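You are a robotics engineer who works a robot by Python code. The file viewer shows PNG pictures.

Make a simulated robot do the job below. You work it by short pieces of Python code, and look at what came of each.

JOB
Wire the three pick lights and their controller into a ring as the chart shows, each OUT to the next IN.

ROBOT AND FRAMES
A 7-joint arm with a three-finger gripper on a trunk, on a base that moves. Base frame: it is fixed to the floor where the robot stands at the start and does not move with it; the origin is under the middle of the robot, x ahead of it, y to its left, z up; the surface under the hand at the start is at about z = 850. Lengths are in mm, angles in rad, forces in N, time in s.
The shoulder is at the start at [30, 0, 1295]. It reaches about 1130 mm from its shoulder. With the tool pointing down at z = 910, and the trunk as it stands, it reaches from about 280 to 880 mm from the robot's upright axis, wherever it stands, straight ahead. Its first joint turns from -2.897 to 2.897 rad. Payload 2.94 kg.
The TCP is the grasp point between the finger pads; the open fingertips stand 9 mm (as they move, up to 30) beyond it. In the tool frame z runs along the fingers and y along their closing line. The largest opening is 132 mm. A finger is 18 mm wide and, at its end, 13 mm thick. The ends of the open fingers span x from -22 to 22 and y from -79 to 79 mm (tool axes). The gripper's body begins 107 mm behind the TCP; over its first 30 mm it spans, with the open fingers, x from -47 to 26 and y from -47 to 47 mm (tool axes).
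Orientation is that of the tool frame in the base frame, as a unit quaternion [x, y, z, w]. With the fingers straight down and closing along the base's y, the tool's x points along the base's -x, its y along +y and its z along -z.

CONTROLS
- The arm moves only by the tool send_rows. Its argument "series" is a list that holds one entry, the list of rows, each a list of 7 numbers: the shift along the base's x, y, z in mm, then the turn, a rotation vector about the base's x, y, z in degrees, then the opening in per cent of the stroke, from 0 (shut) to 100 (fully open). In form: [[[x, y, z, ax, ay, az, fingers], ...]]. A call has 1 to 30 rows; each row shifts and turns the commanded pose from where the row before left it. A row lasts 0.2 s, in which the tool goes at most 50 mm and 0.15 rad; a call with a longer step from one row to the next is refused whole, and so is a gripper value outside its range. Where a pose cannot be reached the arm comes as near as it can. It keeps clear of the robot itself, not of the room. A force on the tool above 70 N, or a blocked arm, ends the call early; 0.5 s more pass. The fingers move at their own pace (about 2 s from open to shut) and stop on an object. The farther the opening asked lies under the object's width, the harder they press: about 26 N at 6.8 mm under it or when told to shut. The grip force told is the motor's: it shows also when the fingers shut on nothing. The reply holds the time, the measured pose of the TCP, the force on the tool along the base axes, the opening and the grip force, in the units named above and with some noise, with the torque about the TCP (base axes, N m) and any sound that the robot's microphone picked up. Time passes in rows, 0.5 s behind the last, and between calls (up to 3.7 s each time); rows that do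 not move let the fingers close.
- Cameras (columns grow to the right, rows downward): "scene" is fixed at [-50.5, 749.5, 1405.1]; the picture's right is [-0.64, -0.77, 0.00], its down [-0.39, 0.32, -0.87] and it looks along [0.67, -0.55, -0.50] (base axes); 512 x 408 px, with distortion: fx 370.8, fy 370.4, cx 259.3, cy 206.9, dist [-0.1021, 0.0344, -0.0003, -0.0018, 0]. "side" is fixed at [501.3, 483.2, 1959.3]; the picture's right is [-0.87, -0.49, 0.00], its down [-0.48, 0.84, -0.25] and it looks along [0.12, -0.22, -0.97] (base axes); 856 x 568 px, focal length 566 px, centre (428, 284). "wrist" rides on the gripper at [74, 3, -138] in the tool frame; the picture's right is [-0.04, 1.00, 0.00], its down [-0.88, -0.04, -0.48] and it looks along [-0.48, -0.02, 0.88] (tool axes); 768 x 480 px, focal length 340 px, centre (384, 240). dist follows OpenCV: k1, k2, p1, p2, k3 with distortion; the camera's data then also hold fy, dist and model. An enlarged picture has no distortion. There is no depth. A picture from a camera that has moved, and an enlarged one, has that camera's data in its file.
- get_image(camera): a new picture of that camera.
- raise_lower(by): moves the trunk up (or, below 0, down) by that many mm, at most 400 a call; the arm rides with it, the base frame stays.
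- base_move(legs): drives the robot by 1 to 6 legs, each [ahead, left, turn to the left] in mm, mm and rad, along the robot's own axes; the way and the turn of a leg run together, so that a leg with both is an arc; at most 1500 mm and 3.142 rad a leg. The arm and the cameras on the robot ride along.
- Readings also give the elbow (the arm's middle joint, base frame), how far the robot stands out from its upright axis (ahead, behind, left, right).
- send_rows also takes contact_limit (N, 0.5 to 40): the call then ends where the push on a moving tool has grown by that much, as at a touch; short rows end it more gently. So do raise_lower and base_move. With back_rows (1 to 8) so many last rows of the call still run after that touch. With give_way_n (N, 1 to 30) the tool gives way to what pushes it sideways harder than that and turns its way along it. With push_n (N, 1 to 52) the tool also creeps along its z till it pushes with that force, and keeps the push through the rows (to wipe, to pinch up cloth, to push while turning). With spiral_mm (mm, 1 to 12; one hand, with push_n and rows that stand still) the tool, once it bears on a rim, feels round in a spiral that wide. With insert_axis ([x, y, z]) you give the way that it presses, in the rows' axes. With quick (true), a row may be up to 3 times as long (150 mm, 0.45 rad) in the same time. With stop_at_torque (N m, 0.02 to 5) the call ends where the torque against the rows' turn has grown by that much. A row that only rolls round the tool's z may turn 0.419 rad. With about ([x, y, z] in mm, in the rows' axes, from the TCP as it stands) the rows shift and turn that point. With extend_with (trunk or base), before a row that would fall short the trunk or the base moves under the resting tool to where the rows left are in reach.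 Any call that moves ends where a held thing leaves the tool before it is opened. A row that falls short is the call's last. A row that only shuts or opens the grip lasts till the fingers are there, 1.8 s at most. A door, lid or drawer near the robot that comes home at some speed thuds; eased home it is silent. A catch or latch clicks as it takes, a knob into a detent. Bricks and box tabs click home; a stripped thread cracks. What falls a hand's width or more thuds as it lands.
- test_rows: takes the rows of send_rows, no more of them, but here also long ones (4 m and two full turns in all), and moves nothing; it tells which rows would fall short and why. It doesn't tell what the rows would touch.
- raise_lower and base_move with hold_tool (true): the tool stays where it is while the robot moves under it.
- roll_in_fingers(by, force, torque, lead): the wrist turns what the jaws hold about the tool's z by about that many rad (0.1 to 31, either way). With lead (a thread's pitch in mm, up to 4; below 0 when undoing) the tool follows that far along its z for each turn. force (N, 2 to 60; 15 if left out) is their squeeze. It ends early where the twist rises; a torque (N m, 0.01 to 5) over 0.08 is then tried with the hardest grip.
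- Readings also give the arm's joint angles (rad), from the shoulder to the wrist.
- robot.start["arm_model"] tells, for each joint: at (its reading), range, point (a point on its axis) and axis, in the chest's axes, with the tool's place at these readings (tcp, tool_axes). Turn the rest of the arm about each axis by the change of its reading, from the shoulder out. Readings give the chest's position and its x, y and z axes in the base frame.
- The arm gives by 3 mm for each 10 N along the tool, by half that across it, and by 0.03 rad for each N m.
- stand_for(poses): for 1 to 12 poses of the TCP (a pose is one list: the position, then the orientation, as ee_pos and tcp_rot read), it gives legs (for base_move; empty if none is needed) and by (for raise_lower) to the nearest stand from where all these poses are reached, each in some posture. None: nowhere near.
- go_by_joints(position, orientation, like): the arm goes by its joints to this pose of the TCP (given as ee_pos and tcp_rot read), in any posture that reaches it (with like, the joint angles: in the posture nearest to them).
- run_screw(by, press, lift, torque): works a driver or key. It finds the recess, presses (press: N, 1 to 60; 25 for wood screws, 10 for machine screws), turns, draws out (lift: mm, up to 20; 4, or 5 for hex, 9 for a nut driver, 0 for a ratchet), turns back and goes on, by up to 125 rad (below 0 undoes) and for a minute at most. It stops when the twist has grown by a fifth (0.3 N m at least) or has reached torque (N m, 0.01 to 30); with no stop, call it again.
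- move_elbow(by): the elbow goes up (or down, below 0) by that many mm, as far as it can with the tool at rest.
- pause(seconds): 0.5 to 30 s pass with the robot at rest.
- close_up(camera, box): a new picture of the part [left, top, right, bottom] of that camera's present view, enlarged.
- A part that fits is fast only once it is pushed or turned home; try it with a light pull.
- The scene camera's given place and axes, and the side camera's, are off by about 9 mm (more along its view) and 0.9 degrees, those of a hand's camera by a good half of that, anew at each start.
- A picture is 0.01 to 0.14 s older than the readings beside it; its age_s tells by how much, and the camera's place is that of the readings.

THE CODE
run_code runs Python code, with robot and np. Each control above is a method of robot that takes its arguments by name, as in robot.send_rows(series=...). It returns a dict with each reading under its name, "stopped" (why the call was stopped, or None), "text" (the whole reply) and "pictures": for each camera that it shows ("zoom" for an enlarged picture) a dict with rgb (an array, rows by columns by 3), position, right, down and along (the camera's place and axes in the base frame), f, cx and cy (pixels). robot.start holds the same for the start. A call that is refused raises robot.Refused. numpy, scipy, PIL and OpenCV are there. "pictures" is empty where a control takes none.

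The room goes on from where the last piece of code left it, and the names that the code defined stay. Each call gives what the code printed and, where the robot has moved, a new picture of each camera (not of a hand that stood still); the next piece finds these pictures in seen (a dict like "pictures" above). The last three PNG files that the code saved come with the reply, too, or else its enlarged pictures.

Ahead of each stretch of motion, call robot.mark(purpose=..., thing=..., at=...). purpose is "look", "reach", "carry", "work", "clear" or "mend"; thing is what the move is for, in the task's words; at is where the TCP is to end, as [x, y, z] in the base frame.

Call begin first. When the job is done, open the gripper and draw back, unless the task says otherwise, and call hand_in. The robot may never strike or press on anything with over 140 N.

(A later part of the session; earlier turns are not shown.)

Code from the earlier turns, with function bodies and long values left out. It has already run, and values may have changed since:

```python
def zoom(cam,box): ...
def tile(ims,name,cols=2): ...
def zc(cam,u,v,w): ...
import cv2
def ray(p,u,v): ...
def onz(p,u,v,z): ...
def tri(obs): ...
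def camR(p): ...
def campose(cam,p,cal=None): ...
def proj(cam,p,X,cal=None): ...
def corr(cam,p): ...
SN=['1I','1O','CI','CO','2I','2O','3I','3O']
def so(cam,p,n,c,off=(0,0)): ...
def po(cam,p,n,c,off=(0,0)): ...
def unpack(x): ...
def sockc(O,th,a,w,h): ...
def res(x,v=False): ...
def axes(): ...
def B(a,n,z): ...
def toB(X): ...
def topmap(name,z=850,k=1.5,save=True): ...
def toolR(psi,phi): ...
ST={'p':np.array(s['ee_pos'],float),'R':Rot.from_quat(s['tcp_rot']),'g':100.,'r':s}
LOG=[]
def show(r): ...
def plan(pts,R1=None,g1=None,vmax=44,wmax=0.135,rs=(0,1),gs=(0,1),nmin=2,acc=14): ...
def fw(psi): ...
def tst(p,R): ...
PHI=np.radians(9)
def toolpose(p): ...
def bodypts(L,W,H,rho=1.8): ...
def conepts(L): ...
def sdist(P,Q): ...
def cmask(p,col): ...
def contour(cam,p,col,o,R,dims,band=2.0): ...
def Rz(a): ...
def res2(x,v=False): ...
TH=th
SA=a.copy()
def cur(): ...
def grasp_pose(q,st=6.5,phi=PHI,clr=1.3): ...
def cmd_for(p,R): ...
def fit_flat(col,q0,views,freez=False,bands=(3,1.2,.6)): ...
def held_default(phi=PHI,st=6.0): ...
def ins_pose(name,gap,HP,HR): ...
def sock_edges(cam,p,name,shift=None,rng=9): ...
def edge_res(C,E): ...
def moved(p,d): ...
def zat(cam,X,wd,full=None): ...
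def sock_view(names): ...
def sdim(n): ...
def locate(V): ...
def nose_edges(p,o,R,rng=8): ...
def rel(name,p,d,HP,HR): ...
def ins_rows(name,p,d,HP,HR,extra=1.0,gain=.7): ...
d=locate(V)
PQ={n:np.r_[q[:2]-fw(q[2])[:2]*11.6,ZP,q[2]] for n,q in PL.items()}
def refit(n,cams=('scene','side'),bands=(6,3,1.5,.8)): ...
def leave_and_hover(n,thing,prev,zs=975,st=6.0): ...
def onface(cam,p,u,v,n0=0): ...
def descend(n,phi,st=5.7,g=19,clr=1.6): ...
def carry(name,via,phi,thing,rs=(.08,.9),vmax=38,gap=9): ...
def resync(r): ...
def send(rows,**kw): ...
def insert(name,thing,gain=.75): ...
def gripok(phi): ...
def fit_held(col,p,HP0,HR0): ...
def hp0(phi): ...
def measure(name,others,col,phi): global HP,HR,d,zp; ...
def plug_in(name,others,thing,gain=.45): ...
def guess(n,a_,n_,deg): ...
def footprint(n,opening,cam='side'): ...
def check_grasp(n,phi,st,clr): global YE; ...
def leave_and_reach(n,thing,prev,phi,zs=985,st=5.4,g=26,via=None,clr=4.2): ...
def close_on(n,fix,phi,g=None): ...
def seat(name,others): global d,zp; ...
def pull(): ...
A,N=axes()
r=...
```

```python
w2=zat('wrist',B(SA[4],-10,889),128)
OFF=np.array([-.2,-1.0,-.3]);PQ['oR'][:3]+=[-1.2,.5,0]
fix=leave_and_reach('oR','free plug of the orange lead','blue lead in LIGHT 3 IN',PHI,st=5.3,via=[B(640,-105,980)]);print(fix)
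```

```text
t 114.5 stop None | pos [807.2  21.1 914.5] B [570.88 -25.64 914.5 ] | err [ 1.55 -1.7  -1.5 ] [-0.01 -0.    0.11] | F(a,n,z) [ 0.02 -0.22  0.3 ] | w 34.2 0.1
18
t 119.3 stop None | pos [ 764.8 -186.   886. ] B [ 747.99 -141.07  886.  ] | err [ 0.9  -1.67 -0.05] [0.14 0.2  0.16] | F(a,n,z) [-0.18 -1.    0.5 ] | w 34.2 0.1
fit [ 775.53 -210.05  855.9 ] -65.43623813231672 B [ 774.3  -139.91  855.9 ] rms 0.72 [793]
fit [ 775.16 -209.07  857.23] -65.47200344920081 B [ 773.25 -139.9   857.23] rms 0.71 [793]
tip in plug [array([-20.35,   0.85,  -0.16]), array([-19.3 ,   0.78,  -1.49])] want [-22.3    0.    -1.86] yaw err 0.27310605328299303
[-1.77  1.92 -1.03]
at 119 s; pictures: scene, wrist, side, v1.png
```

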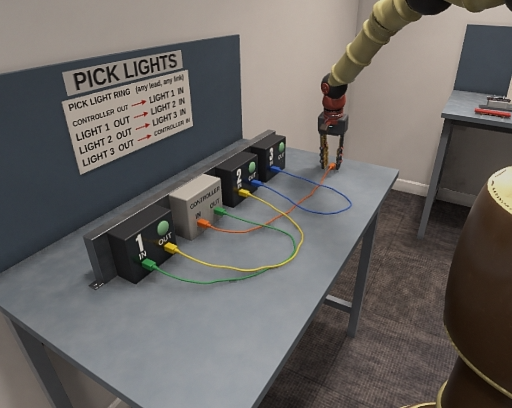

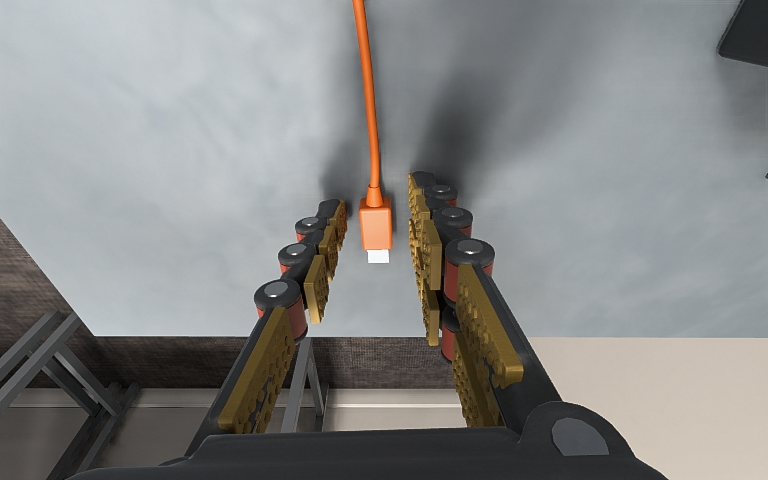

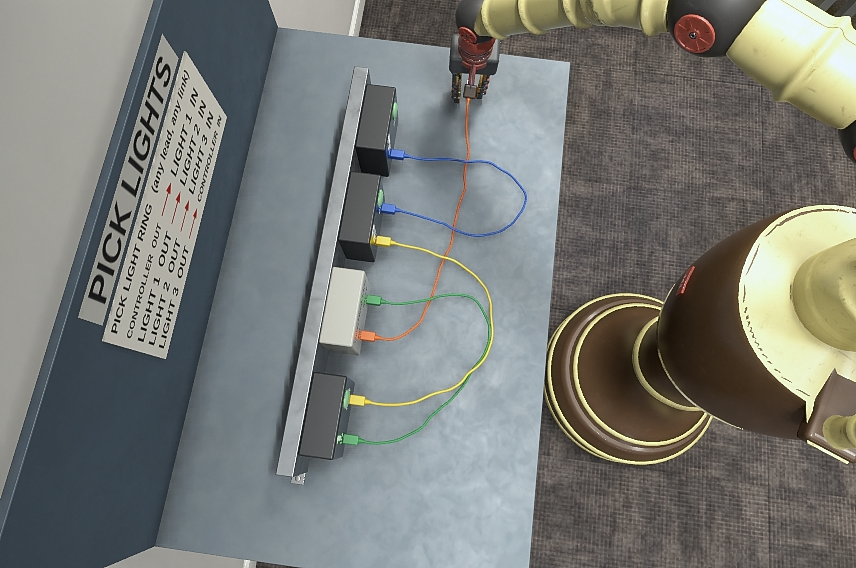

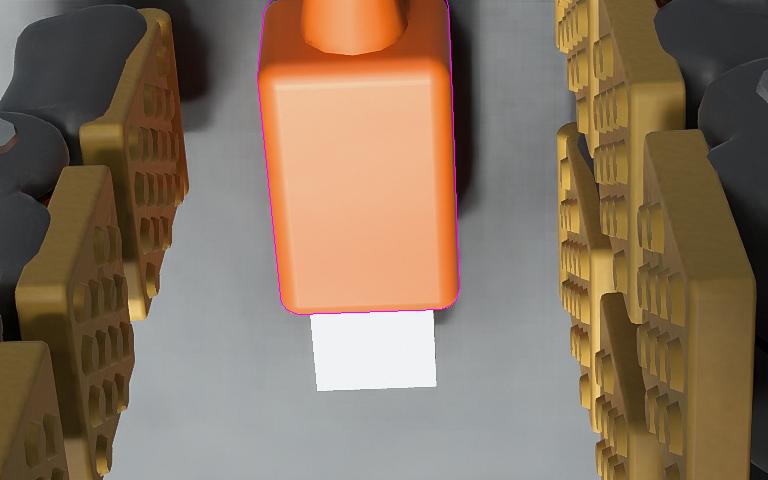

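```python
fx=Rz(PQ['oR'][3])@np.array([-2.0,-.8,-2.1])
HP,HR=close_on('oR',fx,PHI)
if gripok(PHI):
    r=carry('3O',[(742,-140,920),(680,-105,922),(640,-72,917)],PHI,'orange lead to LIGHT 3 OUT',rs=(.1,.88),vmax=28,gap=10)
    if not r['stopped']: measure('3O',[],'o',PHI)
```

```text
t 120.8 stop None | pos [ 763.1 -184.3  883. ] B [ 745.78 -142.02  883.  ] | err [ 0.77 -1.45 -0.95] [0.28 0.39 0.33] | F(a,n,z) [ 0.13 -0.48  0.  ] | w 17.3 26.3
held dev [-0.19 -0.14  0.34] [-0.    0.3  -0.17] rms 0.46 0.34 89 30
plug front from tip [21.91 -0.14  2.7 ]
15
t 124.8 stop None | pos [808.8 -50.2 915.7] B [637.8  -50.31 915.7 ] | err [-0.64 -0.41  0.22] [0.38 0.08 0.02] | F(a,n,z) [ 0.43 -0.28 -0.5 ] | w 17.3 26.4
3O 36 [-17.   6.]
pose fix [-1.49  1.18 -0.02] [0.   0.04 0.03] rms 0.09
held dev [-0.19 -0.3   0.37] [ 0.05  0.95 -0.38] rms 0.31 0.33 89 30
nose tip rel. socket (a,n,z) [ -1.19 -10.64  -0.84] roll,pitch,yaw [ 0.41  0.87 -0.47]
at 125 s; pictures: scene, wrist, side, v1.png
```

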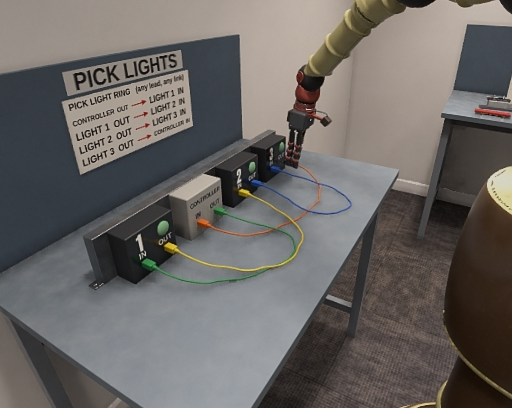

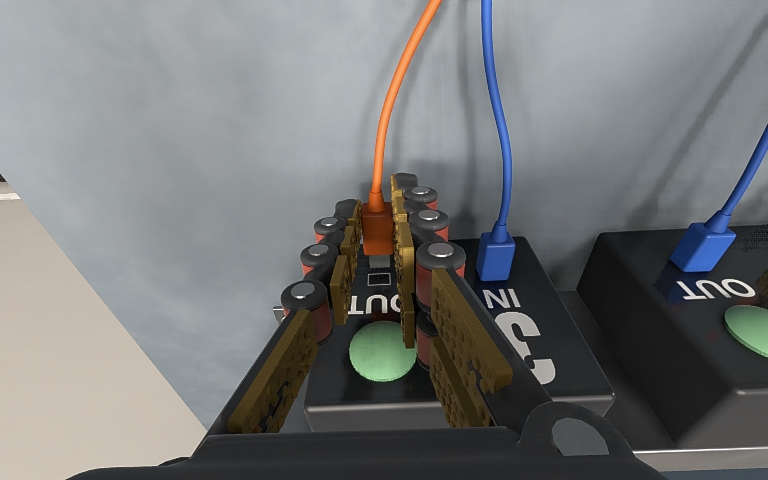

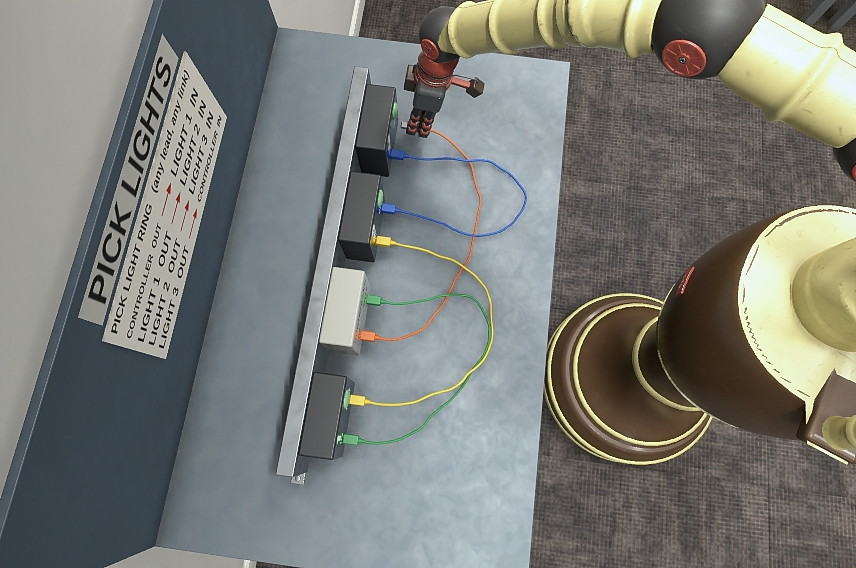

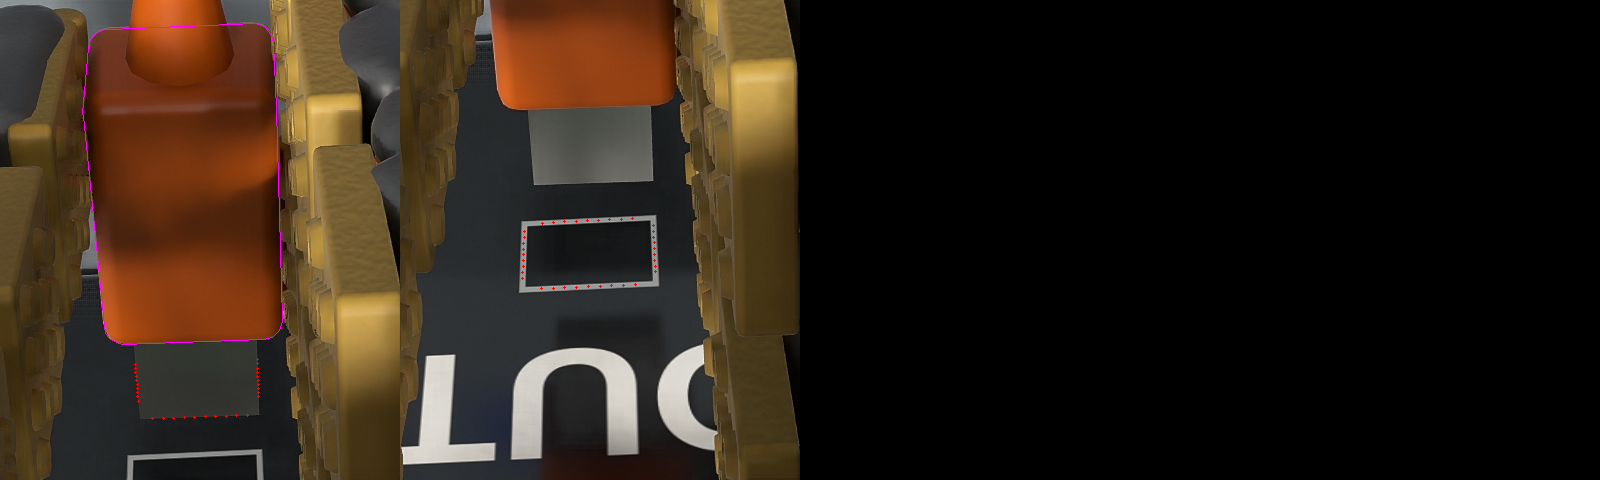

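```python
d=d.copy();d[:3]-=A*.3
r=plug_in('3O',[],'orange lead into LIGHT 3 OUT',gain=.75)
```

```text
nose tip rel. socket (a,n,z) [ -1.49 -10.64  -0.84] roll,pitch,yaw [ 0.41  0.87 -0.47]
t 126.1 stop None | pos [822.9 -45.5 914. ] B [638.6  -35.47 914.  ] | err [-2.26 -0.36 -1.52] [0.19 0.51 0.23] | F(a,n,z) [-1.24 -4.78 -0.9 ] | w 17.3 25.8
t 127.5 stop None | pos [831.6 -43.3 914.8] B [639.74 -26.57 914.8 ] | err [-7.05 -3.48 -0.72] [0.11 0.97 0.1 ] | F(a,n,z) [ -0.82 -18.17   5.4 ] | w 17.3 25.8
heard: snap
t 128.4 stop None | pos [831.1 -43.3 914.3] B [639.56 -27.04 914.3 ] | err [ 2.05  0.3  -1.22] [ 0.21 -0.07 -0.01] | F(a,n,z) [ 1.84  3.57 -0.5 ] | w 17.3 25.9
at 128 s; pictures: scene, wrist, side, v1.png
```

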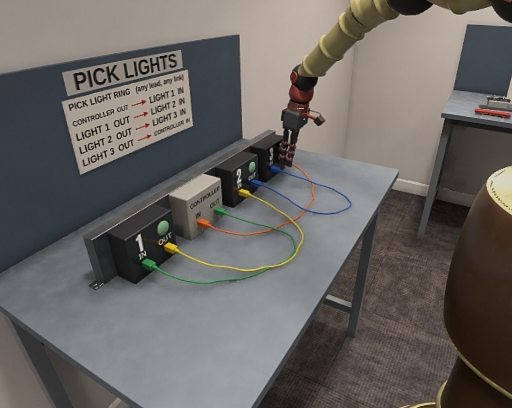

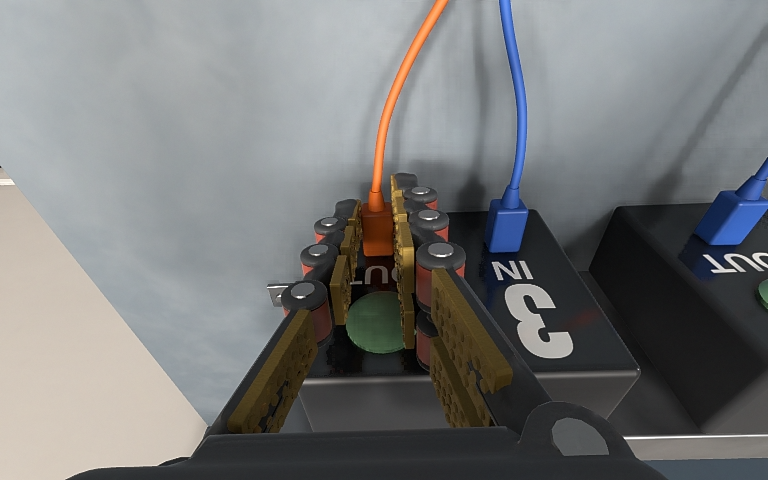

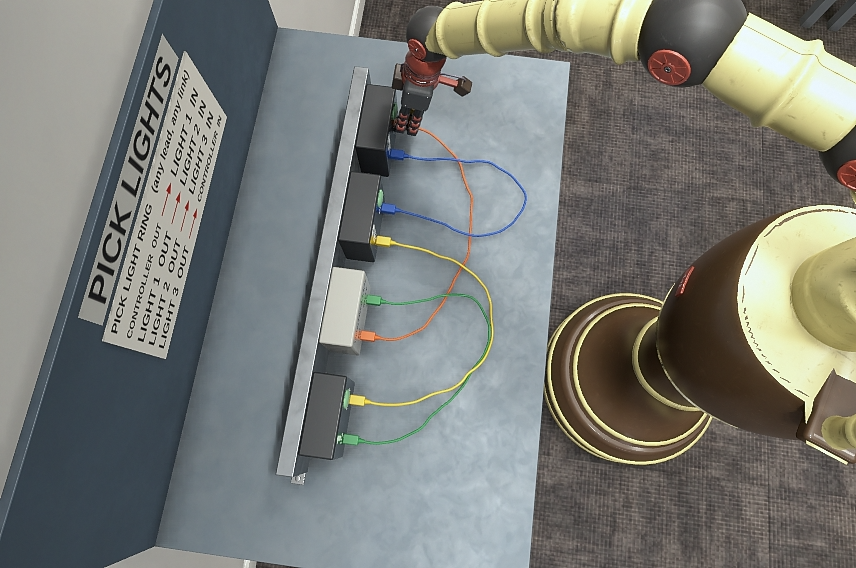

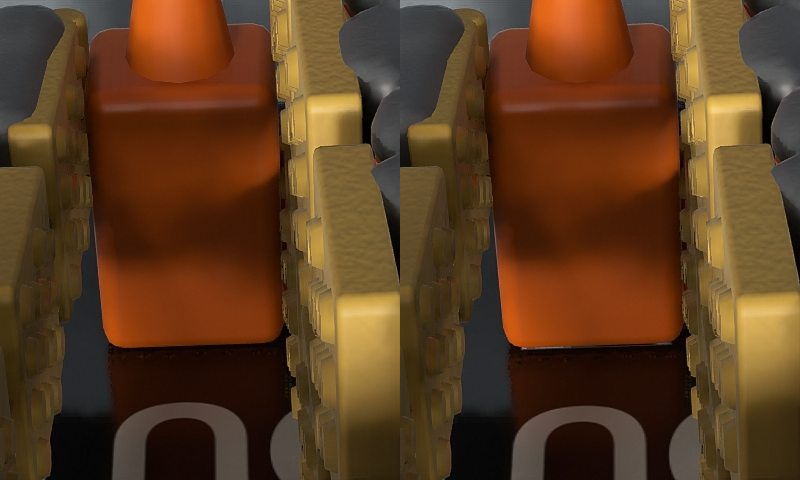

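```python
end=B(640,-220,1090)
robot.mark(purpose='clear',thing='orange lead in LIGHT 3 OUT',at=end.tolist())
send([[0,0,0,0,0,0,26]])
p1=ST['p']-N*22;p1[2]=1000
r=send(plan([p1,end],None,100,gs=(.35,1))+[[0,0,0,0,0,0,100]])
ims=[zat('side',B(a_+35,-20,889),142) for a_ in SA[::2]]
tile([i['rgb'][:,150:700] for i in ims],'f1.png',4)
ims2=[zat('scene',B(a_+35,-10,905),80) for a_ in SA[::2]]
tile([i['rgb'] for i in ims2],'f2.png')
for k,(n,c) in enumerate(zip(SN,'gyogybbo')):
    print(n,end=' ');fit_flat(c,np.r_[B(SA[k],0,889),TH],[('side',ims[k//2])],bands=(3,1.5,.8))
M=topmap('map.png',k=1.2)
```

```text
t 129.6 stop None | pos [828.7 -45.1 914.1] B [640.35 -29.93 914.1 ] | err [-0.35 -1.5  -1.42] [ 0.19  0.05 -0.01] | F(a,n,z) [-0.21  0.3  -0.4 ] | w 34.0 0.0
t 131.9 stop None | pos [ 651.8 -117.  1089.4] B [ 642.34 -220.87 1089.4 ] | err [ 0.05 -2.5  -0.6 ] [0.18 0.05 0.1 ] | F(a,n,z) [ 0.19 -0.07 -0.5 ] | w 131.5 0.0
1I fit [623.6  562.24 889.  ] 21.429875773642042 B [  0.12   2.08 889.  ] rms 0.79 [245]
1O fit [648.55 496.75 889.  ] 21.509828389734572 B [ 70.19   1.27 889.  ] rms 0.71 [250]
CI fit [691.9  384.92 889.  ] 21.402132746271494 B [190.13   0.57 889.  ] rms 0.46 [198]
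CO fit [717.34 319.73 889.  ] 21.37109768085225 B [260.11   0.32 889.  ] rms 0.38 [239]
2I fit [760.96 208.03 889.  ] 20.654791892497634 B [380.02  -0.08 889.  ] rms 0.41 [188]
2O fit [787.97 143.83 889.  ] 19.90356299788514 B [449.65   1.49 889.  ] rms 0.76 [213]
3I fit [831.28  32.33 889.  ] 20.81641178352521 B [569.26   0.87 889.  ] rms 0.72 [181]
3O fit [855.75 -32.59 889.  ] 19.475167779977053 B [638.64  -0.17 889.  ] rms 0.5 [181]
at 132 s; pictures: scene, wrist, side, f2.png, map.png
```

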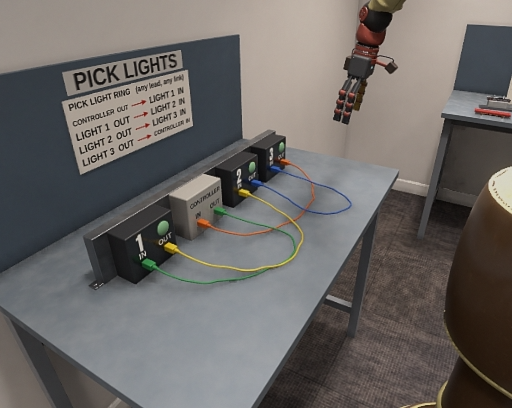

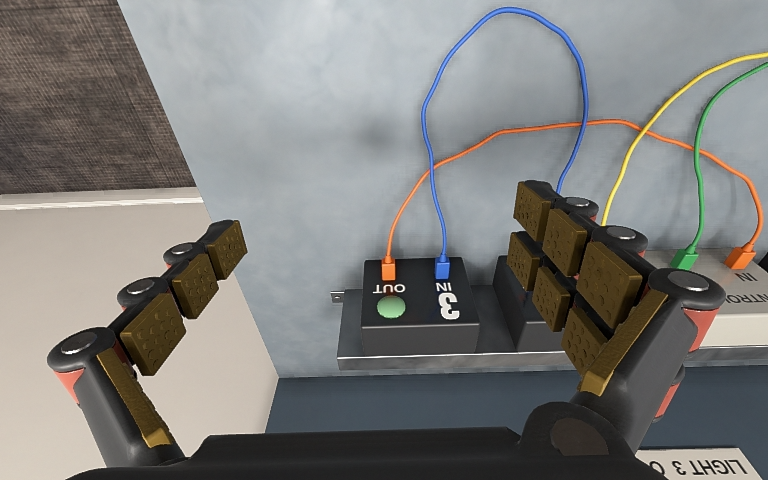

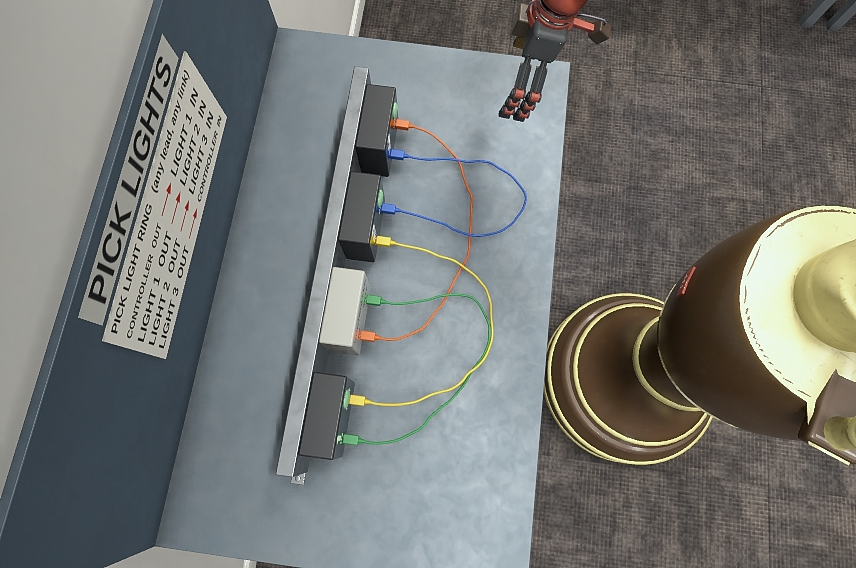

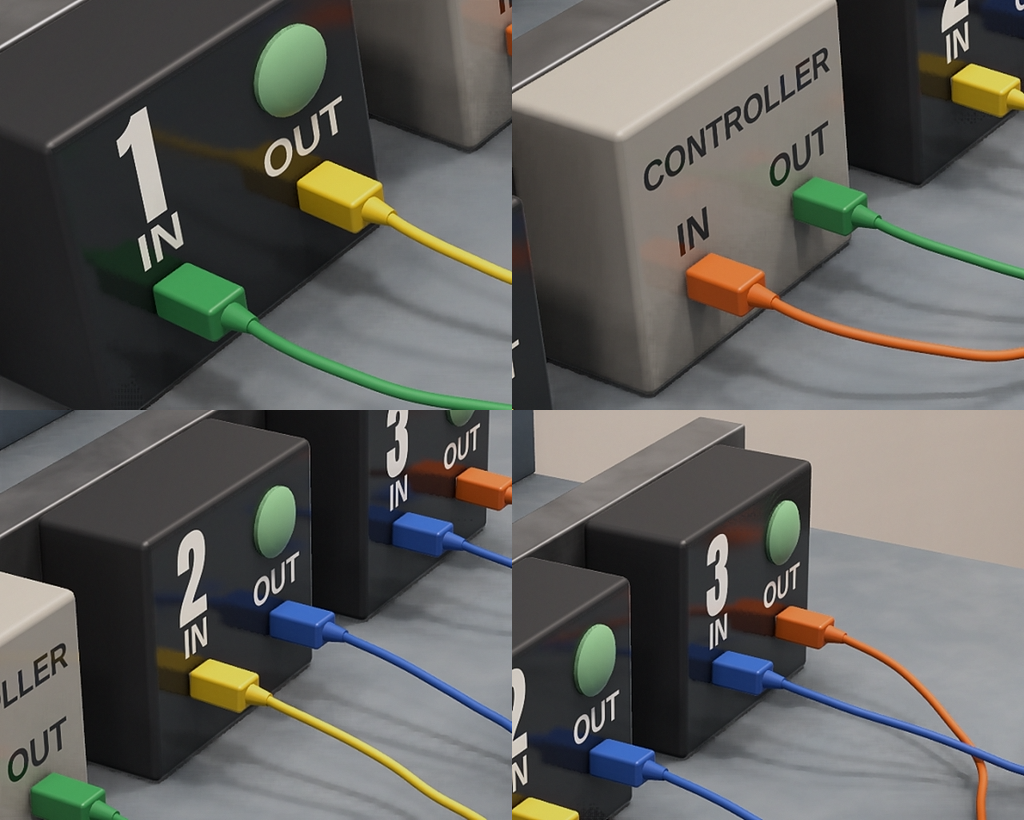

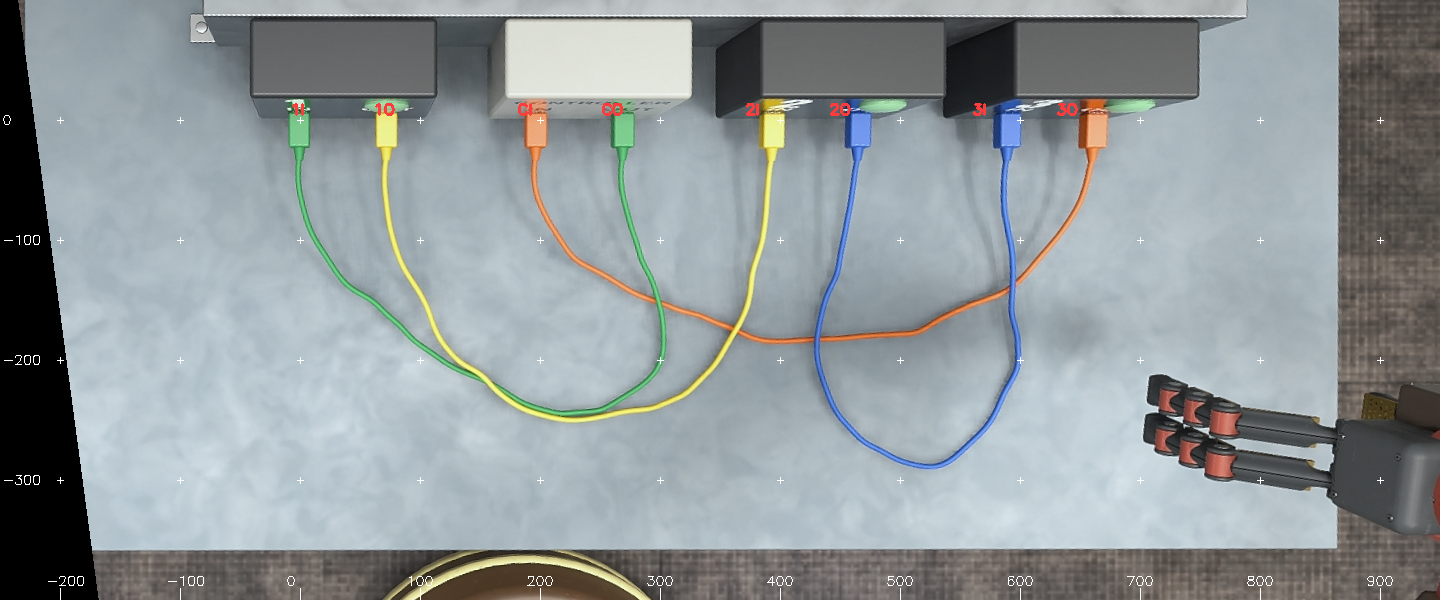

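```python
out=[]
for k in range(8):
    p=ims[k//2];u,v=proj('side',p,B(SA[k],-10,889))[0].astype(int)
    out.append(cv2.resize(p['rgb'][v-50:v+50,u-65:u+65],None,fx=3,fy=3,interpolation=cv2.INTER_CUBIC))
tile(out,'gaps.png',4)
print([ (l['time'],[x for x in l['text'].splitlines() if x.startswith('heard')]) for l in LOG if 'heard' in l['text']])
```

```text
[(13.5, ['heard: snap']), (34.4, ['heard: snap']), (49.5, ['heard: snap']), (66.8, ['heard: snap']), (80.9, ['heard: snap']), (95.8, ['heard: snap']), (112.7, ['heard: snap']), (127.5, ['heard: snap'])]
at 132 s; pictures: gaps.png
```

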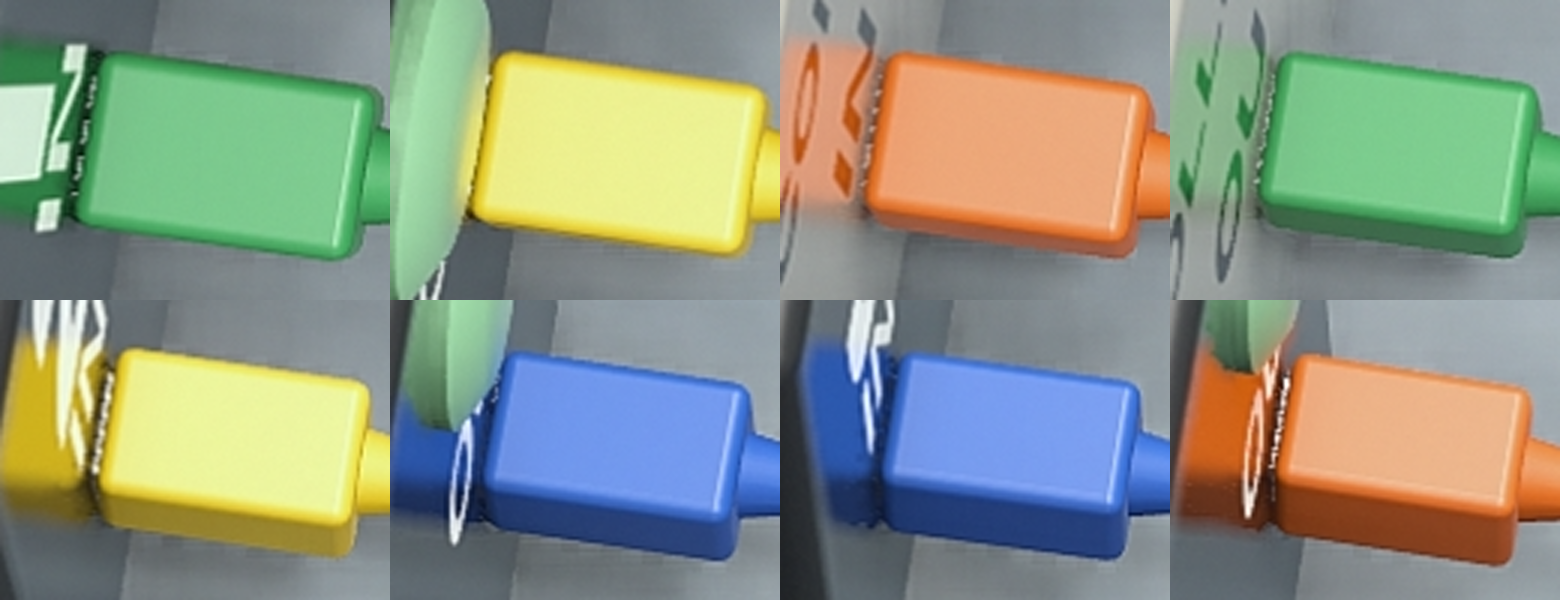

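Request:
hand_in()

```text
Handed in.
```

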